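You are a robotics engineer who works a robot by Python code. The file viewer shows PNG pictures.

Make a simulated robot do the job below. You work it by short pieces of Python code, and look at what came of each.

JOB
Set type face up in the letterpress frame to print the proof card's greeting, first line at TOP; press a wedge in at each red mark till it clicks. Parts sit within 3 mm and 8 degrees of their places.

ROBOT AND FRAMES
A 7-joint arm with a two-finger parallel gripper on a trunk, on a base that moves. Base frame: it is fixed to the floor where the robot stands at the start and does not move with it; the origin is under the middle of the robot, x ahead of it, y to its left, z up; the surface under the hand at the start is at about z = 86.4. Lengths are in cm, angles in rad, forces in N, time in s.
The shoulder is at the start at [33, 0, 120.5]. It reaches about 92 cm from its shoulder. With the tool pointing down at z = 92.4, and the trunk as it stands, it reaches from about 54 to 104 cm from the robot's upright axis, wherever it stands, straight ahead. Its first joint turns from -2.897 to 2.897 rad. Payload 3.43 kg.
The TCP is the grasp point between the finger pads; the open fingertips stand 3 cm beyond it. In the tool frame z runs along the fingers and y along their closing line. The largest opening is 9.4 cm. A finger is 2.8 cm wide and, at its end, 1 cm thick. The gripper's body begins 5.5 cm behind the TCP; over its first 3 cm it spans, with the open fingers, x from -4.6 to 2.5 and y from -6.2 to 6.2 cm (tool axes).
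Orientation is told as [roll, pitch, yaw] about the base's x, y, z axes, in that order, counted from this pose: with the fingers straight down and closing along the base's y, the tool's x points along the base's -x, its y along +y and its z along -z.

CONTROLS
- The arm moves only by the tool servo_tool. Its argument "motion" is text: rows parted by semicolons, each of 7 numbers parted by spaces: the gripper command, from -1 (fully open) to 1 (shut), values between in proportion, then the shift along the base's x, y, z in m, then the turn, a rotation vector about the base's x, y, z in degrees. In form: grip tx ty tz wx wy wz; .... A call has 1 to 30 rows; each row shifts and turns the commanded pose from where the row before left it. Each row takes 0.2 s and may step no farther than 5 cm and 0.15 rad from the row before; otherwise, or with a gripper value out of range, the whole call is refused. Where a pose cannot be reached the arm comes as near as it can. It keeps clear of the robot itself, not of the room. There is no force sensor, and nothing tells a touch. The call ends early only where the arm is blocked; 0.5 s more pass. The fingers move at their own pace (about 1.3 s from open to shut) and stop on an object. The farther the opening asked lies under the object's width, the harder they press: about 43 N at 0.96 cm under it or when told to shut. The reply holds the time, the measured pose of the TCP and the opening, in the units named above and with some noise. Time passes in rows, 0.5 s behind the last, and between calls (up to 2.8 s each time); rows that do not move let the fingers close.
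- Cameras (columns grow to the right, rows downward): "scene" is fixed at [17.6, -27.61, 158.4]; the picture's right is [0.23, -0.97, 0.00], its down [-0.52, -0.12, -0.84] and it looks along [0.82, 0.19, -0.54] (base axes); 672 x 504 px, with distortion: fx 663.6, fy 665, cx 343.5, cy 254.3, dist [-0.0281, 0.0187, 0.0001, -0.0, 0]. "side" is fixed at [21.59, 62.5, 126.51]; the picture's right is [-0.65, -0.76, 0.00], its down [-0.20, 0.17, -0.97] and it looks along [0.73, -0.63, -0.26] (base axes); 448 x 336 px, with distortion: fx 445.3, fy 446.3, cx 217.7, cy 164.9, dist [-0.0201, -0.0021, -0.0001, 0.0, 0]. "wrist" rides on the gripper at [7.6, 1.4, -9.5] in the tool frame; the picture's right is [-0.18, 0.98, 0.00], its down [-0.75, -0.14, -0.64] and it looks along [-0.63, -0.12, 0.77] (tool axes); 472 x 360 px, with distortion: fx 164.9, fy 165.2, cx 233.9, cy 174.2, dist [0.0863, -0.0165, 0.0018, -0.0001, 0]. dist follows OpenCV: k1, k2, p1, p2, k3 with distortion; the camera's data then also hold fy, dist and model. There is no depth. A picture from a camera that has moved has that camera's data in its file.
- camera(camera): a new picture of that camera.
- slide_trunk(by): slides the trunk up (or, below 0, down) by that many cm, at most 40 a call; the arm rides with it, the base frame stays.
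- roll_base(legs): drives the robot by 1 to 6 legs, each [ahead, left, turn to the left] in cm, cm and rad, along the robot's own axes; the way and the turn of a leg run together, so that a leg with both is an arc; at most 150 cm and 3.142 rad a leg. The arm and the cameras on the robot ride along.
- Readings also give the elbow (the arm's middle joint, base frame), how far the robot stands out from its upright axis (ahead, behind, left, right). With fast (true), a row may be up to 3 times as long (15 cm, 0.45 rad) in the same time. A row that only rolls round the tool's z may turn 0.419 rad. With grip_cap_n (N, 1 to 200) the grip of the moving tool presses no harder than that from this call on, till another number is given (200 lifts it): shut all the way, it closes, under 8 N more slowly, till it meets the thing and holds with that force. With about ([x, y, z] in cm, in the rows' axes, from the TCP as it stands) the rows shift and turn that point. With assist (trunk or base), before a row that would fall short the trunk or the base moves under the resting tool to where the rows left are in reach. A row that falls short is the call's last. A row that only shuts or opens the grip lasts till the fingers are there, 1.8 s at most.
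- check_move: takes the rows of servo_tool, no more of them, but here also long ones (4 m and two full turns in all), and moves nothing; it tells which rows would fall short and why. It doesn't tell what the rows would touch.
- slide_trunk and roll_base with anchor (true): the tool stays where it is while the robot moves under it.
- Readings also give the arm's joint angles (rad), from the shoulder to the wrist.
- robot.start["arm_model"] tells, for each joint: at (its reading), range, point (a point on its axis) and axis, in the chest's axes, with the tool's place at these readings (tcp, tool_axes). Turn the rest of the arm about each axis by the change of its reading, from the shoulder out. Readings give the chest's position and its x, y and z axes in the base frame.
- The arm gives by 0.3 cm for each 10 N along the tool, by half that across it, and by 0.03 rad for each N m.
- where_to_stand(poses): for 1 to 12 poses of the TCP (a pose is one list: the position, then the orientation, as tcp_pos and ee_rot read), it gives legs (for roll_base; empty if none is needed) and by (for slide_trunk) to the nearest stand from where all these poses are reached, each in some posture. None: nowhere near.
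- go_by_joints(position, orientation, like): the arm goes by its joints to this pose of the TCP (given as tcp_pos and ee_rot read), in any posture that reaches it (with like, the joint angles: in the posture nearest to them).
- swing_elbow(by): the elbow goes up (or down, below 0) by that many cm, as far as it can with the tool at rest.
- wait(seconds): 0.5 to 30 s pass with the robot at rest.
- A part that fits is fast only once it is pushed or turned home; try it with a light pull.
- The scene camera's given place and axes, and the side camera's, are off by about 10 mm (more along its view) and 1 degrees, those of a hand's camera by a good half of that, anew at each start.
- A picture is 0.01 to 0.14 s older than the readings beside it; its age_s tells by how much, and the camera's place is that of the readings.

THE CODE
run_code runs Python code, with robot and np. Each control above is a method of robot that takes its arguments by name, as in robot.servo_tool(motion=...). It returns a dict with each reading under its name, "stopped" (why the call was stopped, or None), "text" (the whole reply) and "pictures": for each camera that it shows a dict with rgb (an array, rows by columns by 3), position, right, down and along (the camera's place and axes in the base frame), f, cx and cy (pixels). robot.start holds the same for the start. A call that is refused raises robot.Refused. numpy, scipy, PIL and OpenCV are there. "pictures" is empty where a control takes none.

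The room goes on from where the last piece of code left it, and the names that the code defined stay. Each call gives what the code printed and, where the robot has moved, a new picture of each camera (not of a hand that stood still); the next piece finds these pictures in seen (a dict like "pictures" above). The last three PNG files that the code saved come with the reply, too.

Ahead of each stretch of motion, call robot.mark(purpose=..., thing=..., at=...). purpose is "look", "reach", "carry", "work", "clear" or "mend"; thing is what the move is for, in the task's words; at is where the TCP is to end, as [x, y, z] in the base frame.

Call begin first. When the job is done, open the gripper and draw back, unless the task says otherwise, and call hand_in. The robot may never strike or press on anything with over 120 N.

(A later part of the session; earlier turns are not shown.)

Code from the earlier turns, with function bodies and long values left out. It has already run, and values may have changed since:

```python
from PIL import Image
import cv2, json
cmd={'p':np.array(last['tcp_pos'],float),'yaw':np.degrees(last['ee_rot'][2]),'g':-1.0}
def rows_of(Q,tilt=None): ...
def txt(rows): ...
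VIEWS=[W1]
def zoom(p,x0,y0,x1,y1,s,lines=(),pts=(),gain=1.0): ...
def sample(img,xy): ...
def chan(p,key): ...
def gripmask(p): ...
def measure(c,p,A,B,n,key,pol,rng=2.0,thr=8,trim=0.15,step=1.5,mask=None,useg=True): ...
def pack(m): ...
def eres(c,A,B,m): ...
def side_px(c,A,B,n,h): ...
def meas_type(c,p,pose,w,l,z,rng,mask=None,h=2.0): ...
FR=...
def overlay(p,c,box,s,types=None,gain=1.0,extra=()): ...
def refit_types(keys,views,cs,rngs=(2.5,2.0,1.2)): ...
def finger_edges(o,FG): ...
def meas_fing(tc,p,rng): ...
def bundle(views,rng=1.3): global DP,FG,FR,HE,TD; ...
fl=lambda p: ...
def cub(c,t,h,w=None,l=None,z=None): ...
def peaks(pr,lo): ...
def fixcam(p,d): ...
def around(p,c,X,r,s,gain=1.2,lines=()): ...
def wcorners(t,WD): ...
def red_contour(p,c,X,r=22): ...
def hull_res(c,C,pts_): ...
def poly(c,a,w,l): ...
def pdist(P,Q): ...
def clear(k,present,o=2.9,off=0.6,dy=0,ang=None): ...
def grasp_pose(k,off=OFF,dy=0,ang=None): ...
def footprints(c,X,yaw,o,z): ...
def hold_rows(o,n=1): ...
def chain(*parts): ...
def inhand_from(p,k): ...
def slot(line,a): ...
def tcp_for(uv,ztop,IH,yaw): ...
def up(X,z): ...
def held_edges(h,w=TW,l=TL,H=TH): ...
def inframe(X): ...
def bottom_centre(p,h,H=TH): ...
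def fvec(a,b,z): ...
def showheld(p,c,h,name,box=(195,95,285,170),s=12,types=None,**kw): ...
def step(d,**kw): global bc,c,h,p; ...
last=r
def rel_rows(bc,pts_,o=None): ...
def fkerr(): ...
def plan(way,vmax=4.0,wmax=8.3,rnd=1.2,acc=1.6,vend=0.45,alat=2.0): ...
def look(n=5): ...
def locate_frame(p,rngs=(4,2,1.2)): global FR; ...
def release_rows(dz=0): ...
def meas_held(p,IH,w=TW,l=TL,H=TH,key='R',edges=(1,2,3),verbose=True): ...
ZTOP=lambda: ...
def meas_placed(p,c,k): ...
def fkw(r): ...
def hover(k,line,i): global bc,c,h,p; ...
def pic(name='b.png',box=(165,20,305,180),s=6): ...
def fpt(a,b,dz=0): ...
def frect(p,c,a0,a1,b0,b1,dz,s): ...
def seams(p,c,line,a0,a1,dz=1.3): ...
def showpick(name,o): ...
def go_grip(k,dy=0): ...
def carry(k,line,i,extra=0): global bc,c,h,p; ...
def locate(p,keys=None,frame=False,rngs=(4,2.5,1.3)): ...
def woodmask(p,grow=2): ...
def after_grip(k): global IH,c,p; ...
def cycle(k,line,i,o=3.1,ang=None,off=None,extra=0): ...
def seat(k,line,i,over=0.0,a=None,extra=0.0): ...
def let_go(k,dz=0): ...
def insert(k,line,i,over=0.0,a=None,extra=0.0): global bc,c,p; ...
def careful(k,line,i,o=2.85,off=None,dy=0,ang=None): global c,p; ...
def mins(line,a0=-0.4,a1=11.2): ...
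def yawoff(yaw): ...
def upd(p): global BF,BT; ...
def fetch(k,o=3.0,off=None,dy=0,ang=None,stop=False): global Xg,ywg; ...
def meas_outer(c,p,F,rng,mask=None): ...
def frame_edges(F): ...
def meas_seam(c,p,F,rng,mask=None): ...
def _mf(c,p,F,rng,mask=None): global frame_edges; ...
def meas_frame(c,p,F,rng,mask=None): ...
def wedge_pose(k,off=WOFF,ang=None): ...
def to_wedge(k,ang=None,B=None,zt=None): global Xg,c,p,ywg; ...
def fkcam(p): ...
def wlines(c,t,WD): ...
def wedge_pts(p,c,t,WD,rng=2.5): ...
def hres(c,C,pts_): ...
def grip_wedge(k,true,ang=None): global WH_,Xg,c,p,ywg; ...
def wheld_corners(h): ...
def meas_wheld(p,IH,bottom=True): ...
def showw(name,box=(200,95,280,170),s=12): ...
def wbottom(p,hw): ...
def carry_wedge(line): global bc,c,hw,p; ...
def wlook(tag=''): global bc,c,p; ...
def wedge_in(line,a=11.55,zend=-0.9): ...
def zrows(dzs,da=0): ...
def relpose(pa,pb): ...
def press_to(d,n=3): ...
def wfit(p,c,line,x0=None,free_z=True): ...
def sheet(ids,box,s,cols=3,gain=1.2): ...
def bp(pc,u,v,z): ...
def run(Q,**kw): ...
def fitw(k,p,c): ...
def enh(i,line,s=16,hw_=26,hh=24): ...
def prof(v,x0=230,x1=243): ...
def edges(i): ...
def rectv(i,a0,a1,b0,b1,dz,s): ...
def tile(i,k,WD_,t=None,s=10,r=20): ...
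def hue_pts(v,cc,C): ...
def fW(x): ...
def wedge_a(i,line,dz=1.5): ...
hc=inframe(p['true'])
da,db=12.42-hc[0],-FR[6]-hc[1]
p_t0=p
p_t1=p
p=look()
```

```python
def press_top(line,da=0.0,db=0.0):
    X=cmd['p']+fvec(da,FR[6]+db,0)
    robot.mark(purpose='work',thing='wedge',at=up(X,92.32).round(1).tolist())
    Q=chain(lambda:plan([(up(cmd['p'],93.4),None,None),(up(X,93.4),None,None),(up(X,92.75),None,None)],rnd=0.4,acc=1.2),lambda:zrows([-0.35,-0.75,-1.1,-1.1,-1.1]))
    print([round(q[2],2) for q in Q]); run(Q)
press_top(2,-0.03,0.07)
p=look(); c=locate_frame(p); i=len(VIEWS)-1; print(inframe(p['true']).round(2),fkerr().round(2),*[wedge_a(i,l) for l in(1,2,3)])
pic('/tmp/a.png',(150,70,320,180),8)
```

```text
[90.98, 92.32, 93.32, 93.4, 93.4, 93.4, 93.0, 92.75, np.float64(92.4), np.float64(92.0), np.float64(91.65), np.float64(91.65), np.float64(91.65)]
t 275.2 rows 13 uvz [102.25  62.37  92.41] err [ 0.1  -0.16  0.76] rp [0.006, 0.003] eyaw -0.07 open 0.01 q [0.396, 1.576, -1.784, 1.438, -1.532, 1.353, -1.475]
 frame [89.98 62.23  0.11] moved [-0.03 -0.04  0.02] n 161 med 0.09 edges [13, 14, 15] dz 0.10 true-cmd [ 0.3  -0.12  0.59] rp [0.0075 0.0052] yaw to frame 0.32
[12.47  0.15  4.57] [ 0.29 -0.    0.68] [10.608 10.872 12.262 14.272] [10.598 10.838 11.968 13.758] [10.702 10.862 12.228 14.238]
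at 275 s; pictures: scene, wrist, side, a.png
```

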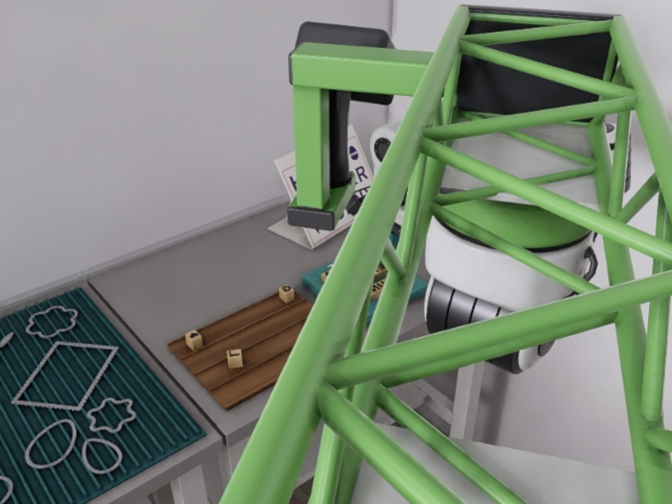

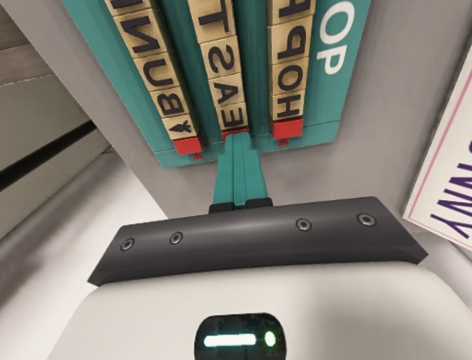

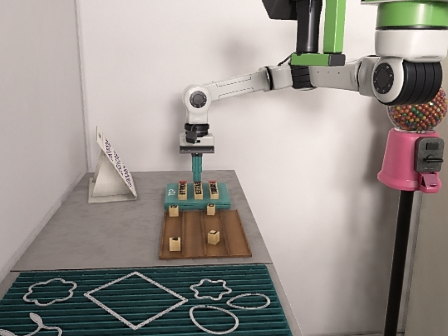

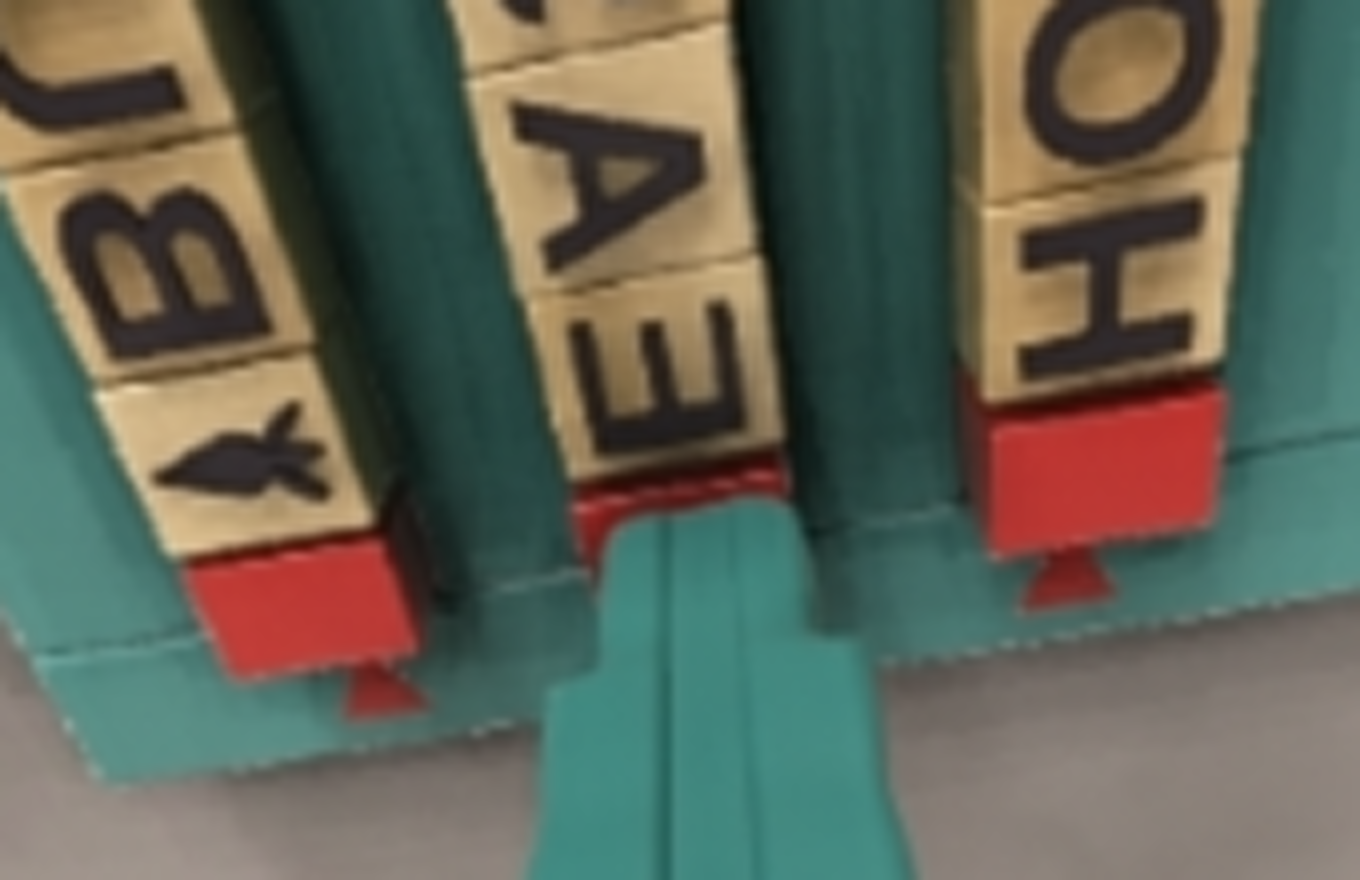

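```python
press_top(1,-0.03,-0.12)
p=look(); c=locate_frame(p); i=len(VIEWS)-1; p_t3=p; print(inframe(p['true']).round(2),fkerr().round(2),*[wedge_a(i,l) for l in(1,2,3)])
pic('/tmp/a.png',(110,70,280,190),8)
```

```text
[92.1, 93.2, 93.4, 93.4, 93.4, 93.01, 92.75, np.float64(92.4), np.float64(92.0), np.float64(91.65), np.float64(91.65), np.float64(91.65)]
t 277.7 rows 12 uvz [102.37  66.46  92.43] err [ 0.27 -0.16  0.78] rp [-0.001, 0.001] eyaw -0.19 open 0.01 q [0.286, 1.566, -1.778, 1.281, -1.517, 1.372, -1.52]
 frame [9.003e+01 6.223e+01 9.000e-02] moved [ 0.06 -0.   -0.02] n 190 med 0.12 edges [13, 14, 15] dz 0.07 true-cmd [ 0.42 -0.25  0.59] rp [-0.0003  0.0003] yaw to frame 0.31
[12.49  4.11  4.57] [ 0.41 -0.13  0.71] [10.608 10.838 11.912 13.842] [10.602 10.852 12.228 14.188] [10.708 10.872 12.228 14.638]
at 278 s; pictures: scene, wrist, side, a.png
```

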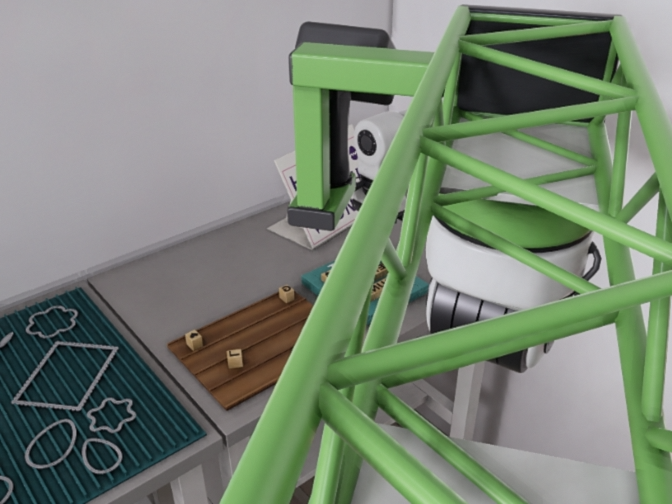

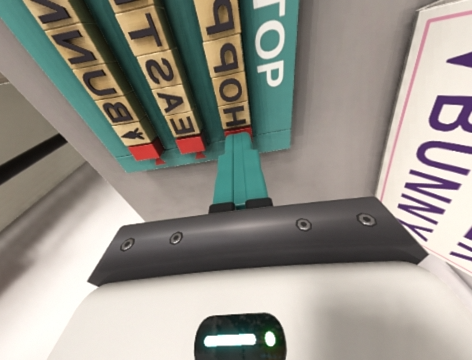

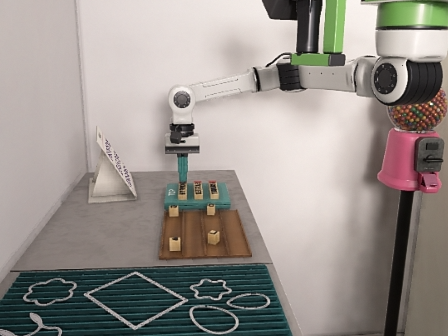

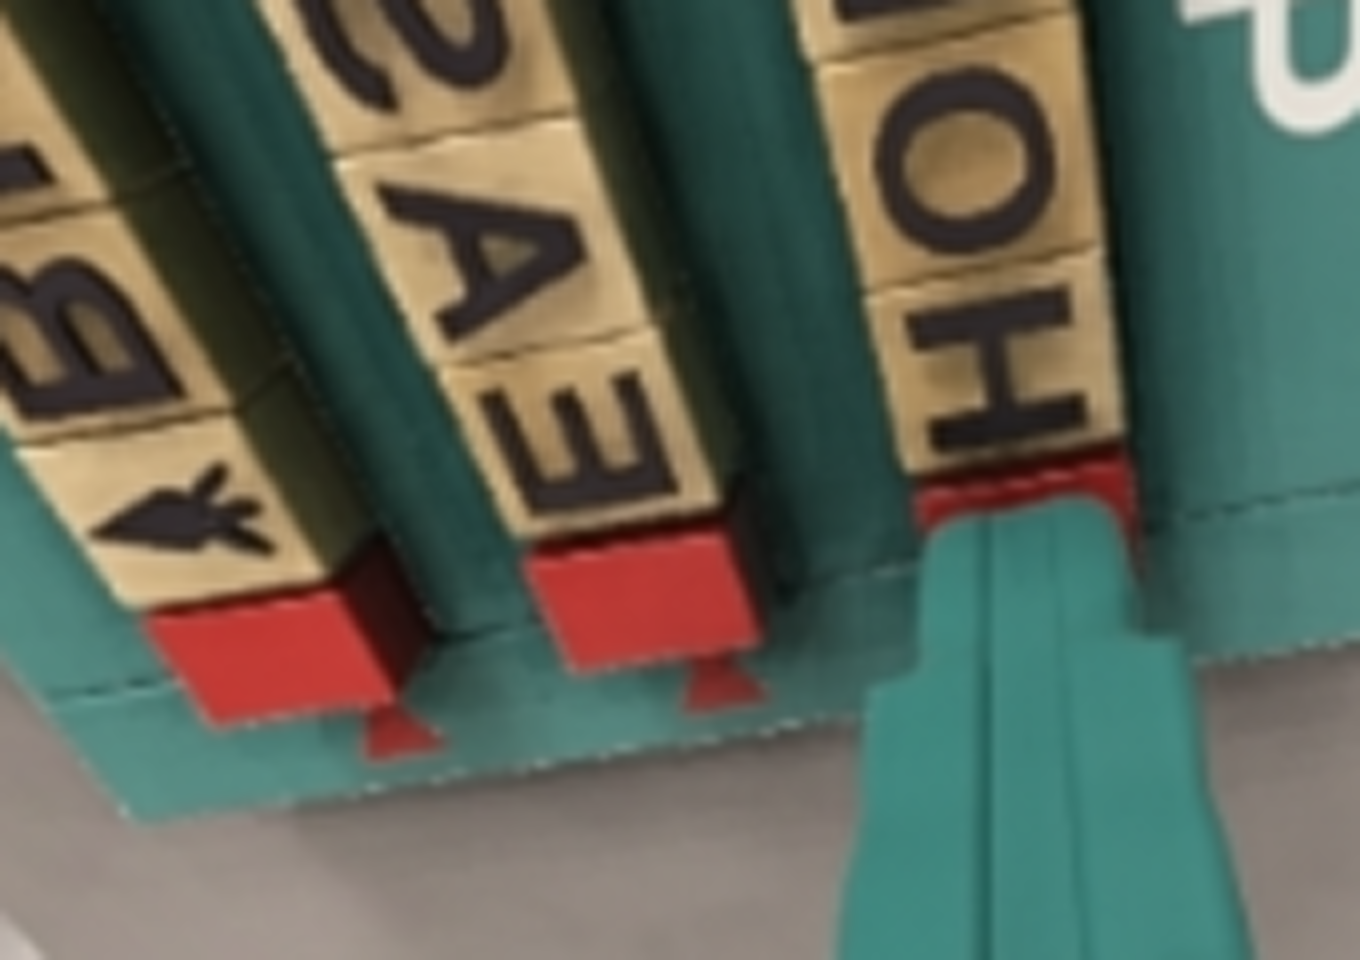

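```python
X=up(cmd['p']+fvec(-4.8,-4.1,0),103)
robot.mark(purpose='clear',thing='letterpress frame',at=X.round(1).tolist())
Q=plan([(up(cmd['p'],95),None,None),(X,None,9.4)]); print(robot.check_move(motion=txt(rows_of(Q)))['text'])
run(Q)
p=look(); c=locate_frame(p); i=len(VIEWS)-1; print(inframe(p['true']).round(2),*[wedge_a(i,l) for l in(1,2,3)],last['opening'])
im,cp=rectv(i,-2.2,14.8,-8.6,9.2,1.38,50); im=np.clip(im*1.1,0,255).astype(np.uint8)
Image.fromarray(np.hstack([im,im[:,::-1]])).save('/tmp/a.png')
Image.fromarray(zoom(p,0,0,472,260,3,[])).save('/tmp/b.png')
```

```text
every row is in reach
t 279.7 rows 8 uvz [ 97.42  62.33 102.67] err [ 0.11 -0.18 -0.33] rp [0.001, -0.003] eyaw -0.02 open 9.37 q [0.38, 1.709, -1.651, 1.571, -1.436, 1.491, -1.332]
 frame [90.03 62.13  0.21] moved [-0.   -0.1   0.11] n 194 med 0.20 edges [12, 13, 14, 15, 16, 17] dz -0.07 true-cmd [ 0.17 -0.24 -0.53] rp [ 0.0018 -0.0034] yaw to frame 0.27
[ 7.45  0.11 14.8 ] [10.598 10.858 12.148 14.618] [10.582 10.848 12.152 14.708] [10.622 10.838 12.218 14.738] 9.37
at 280 s; pictures: scene, wrist, side, a.png, b.png
```

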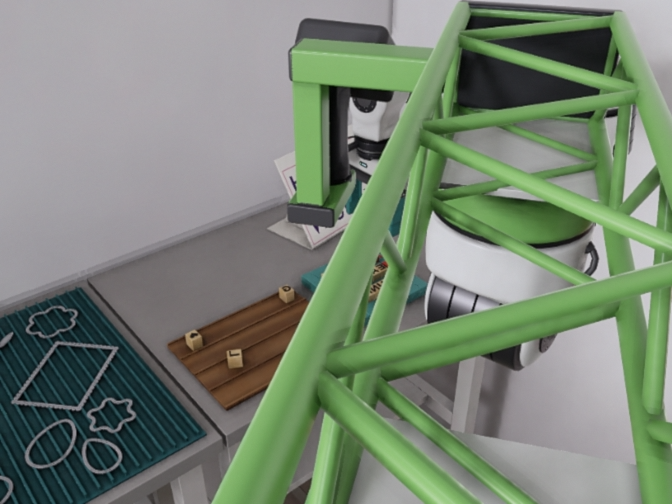

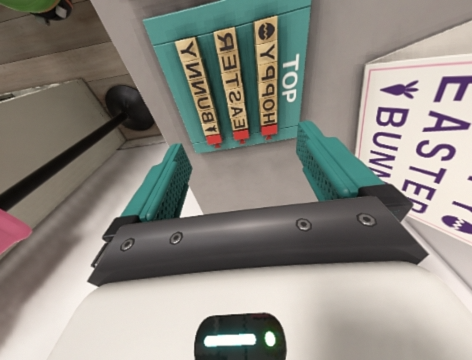

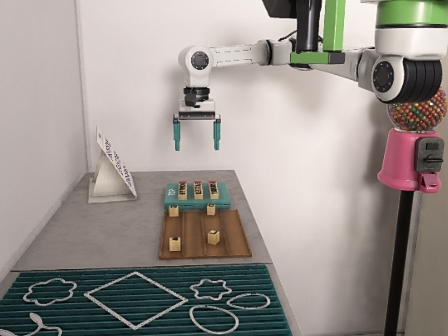

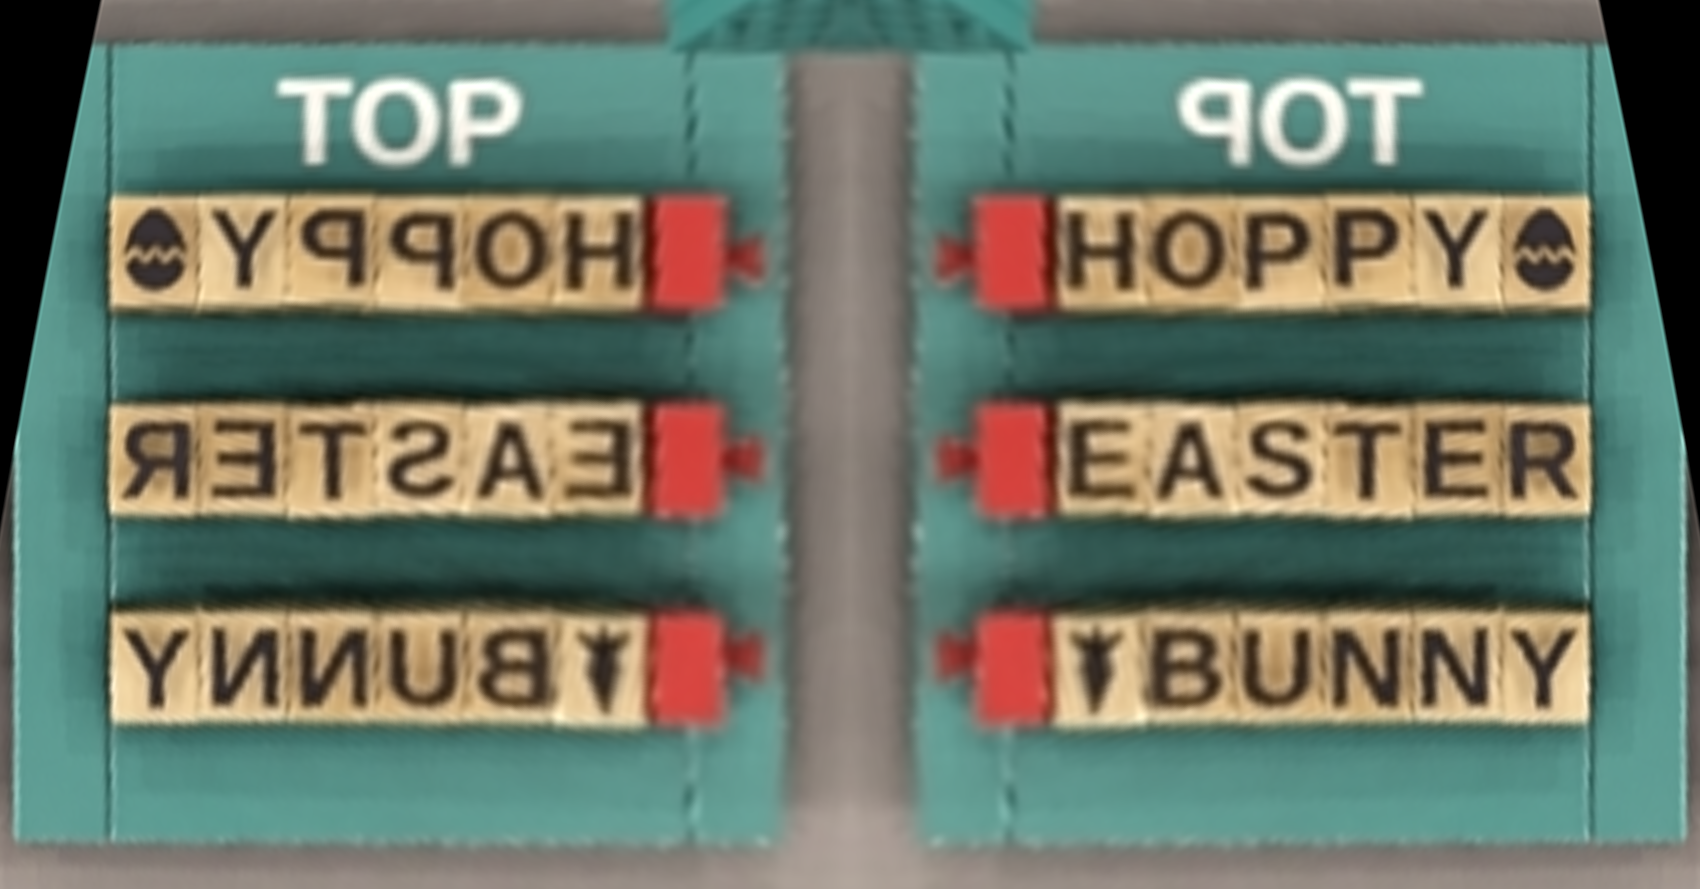

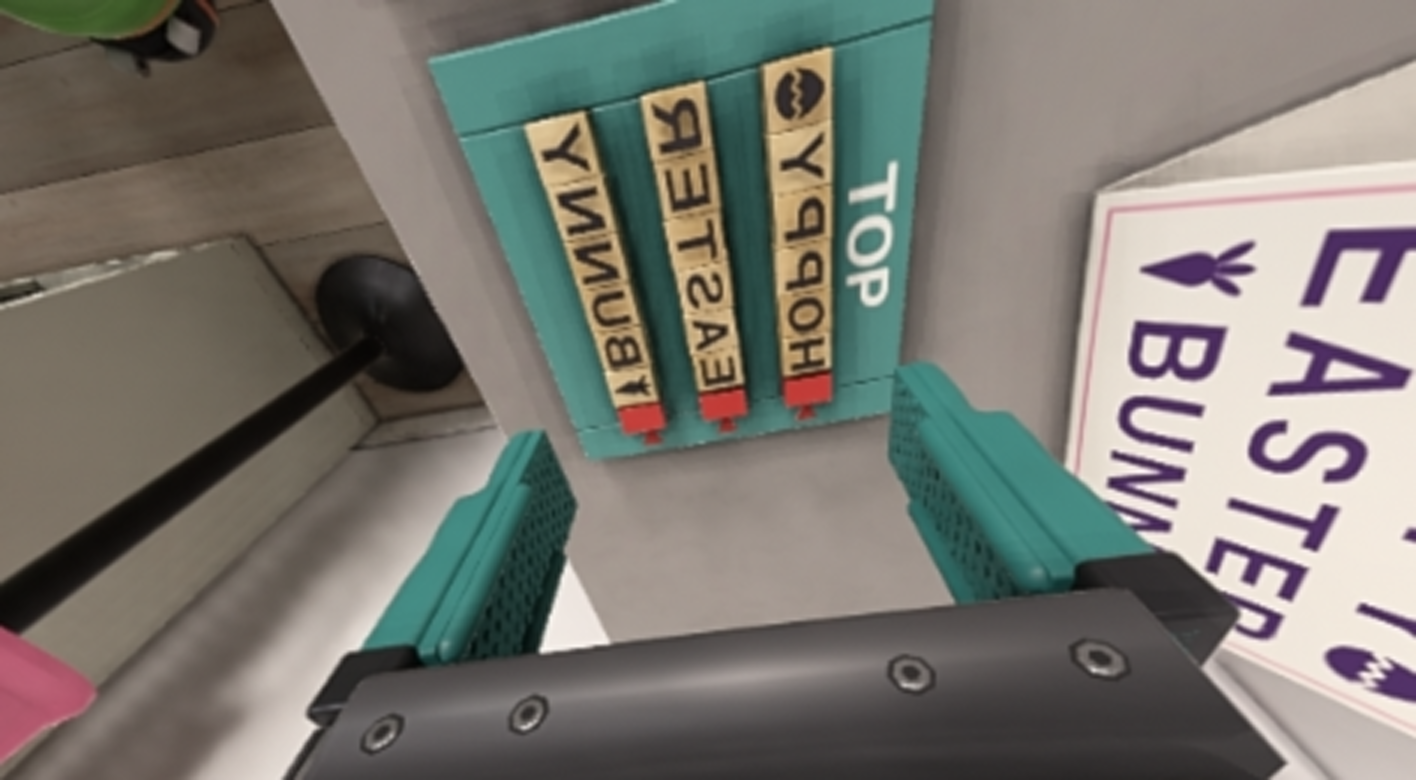

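```python
a=robot.start['pictures']['scene']['rgb']; b=robot.camera(camera='scene')['pictures']['scene']['rgb']
Image.fromarray(np.hstack([cv2.resize(np.ascontiguousarray(x[110:420,130:440]),None,fx=3,fy=3,interpolation=cv2.INTER_CUBIC) for x in(a,b)])).save('/tmp/a.png')
```

```text
at 280 s; pictures: a.png
```

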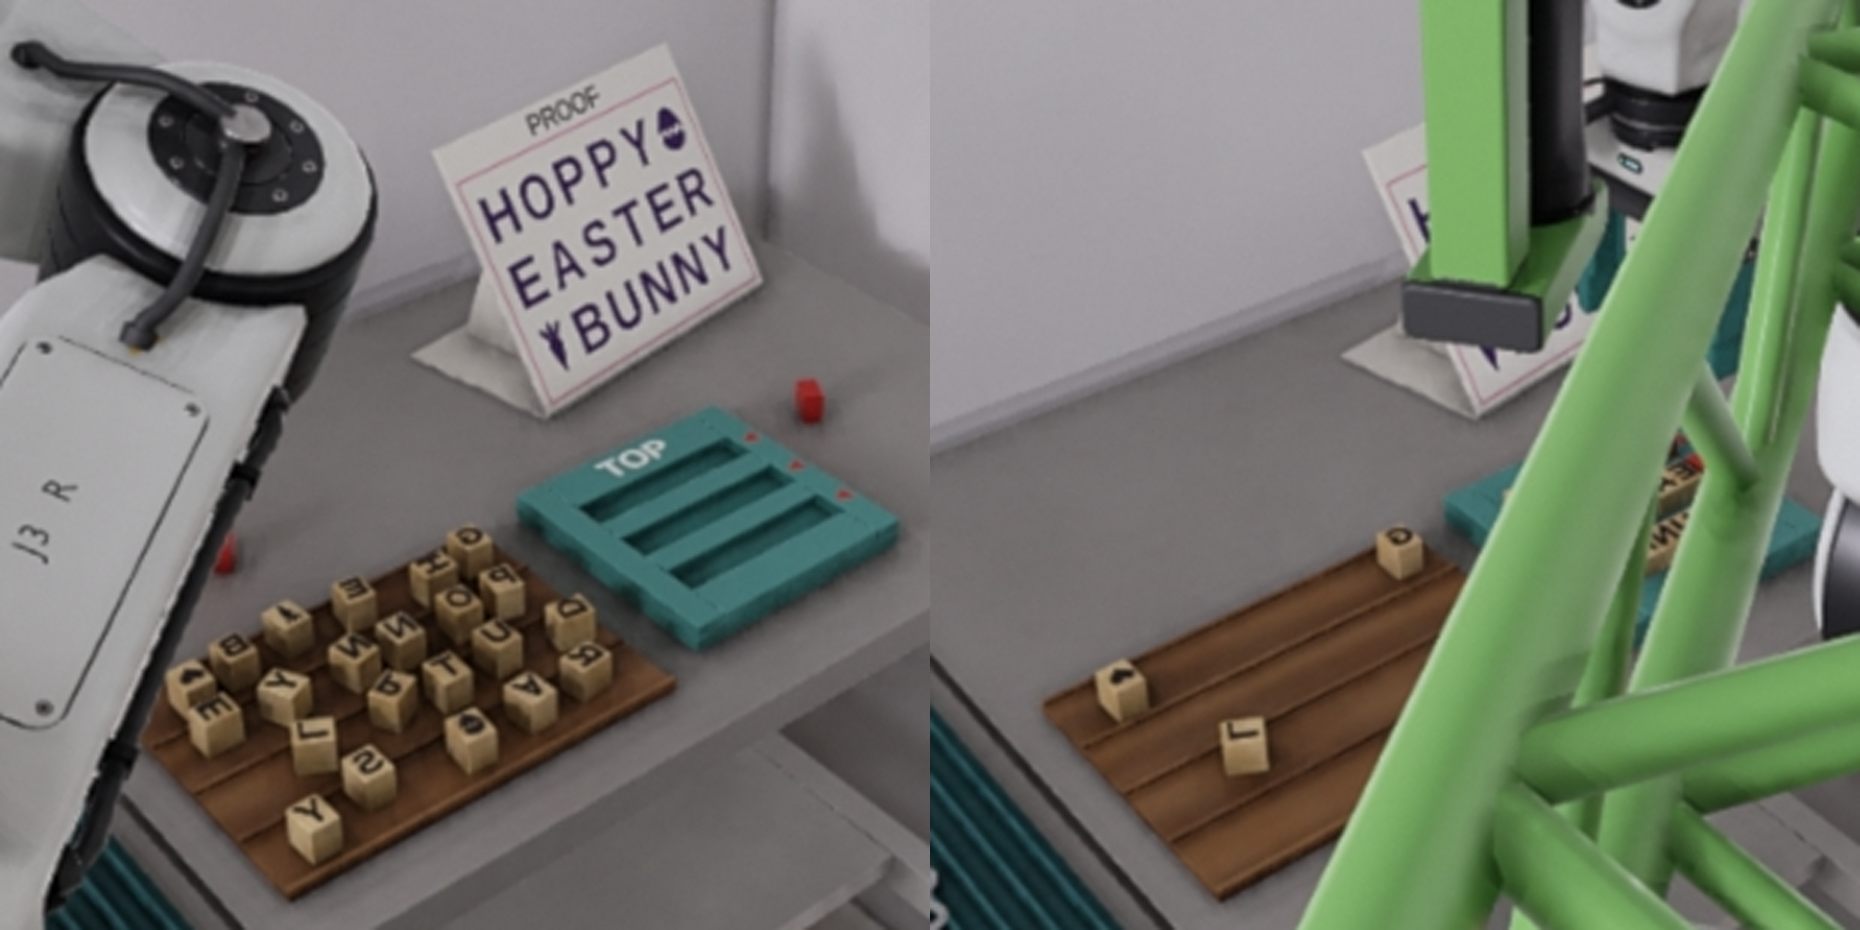

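Request:
hand_in()

```text
Handed in.
```

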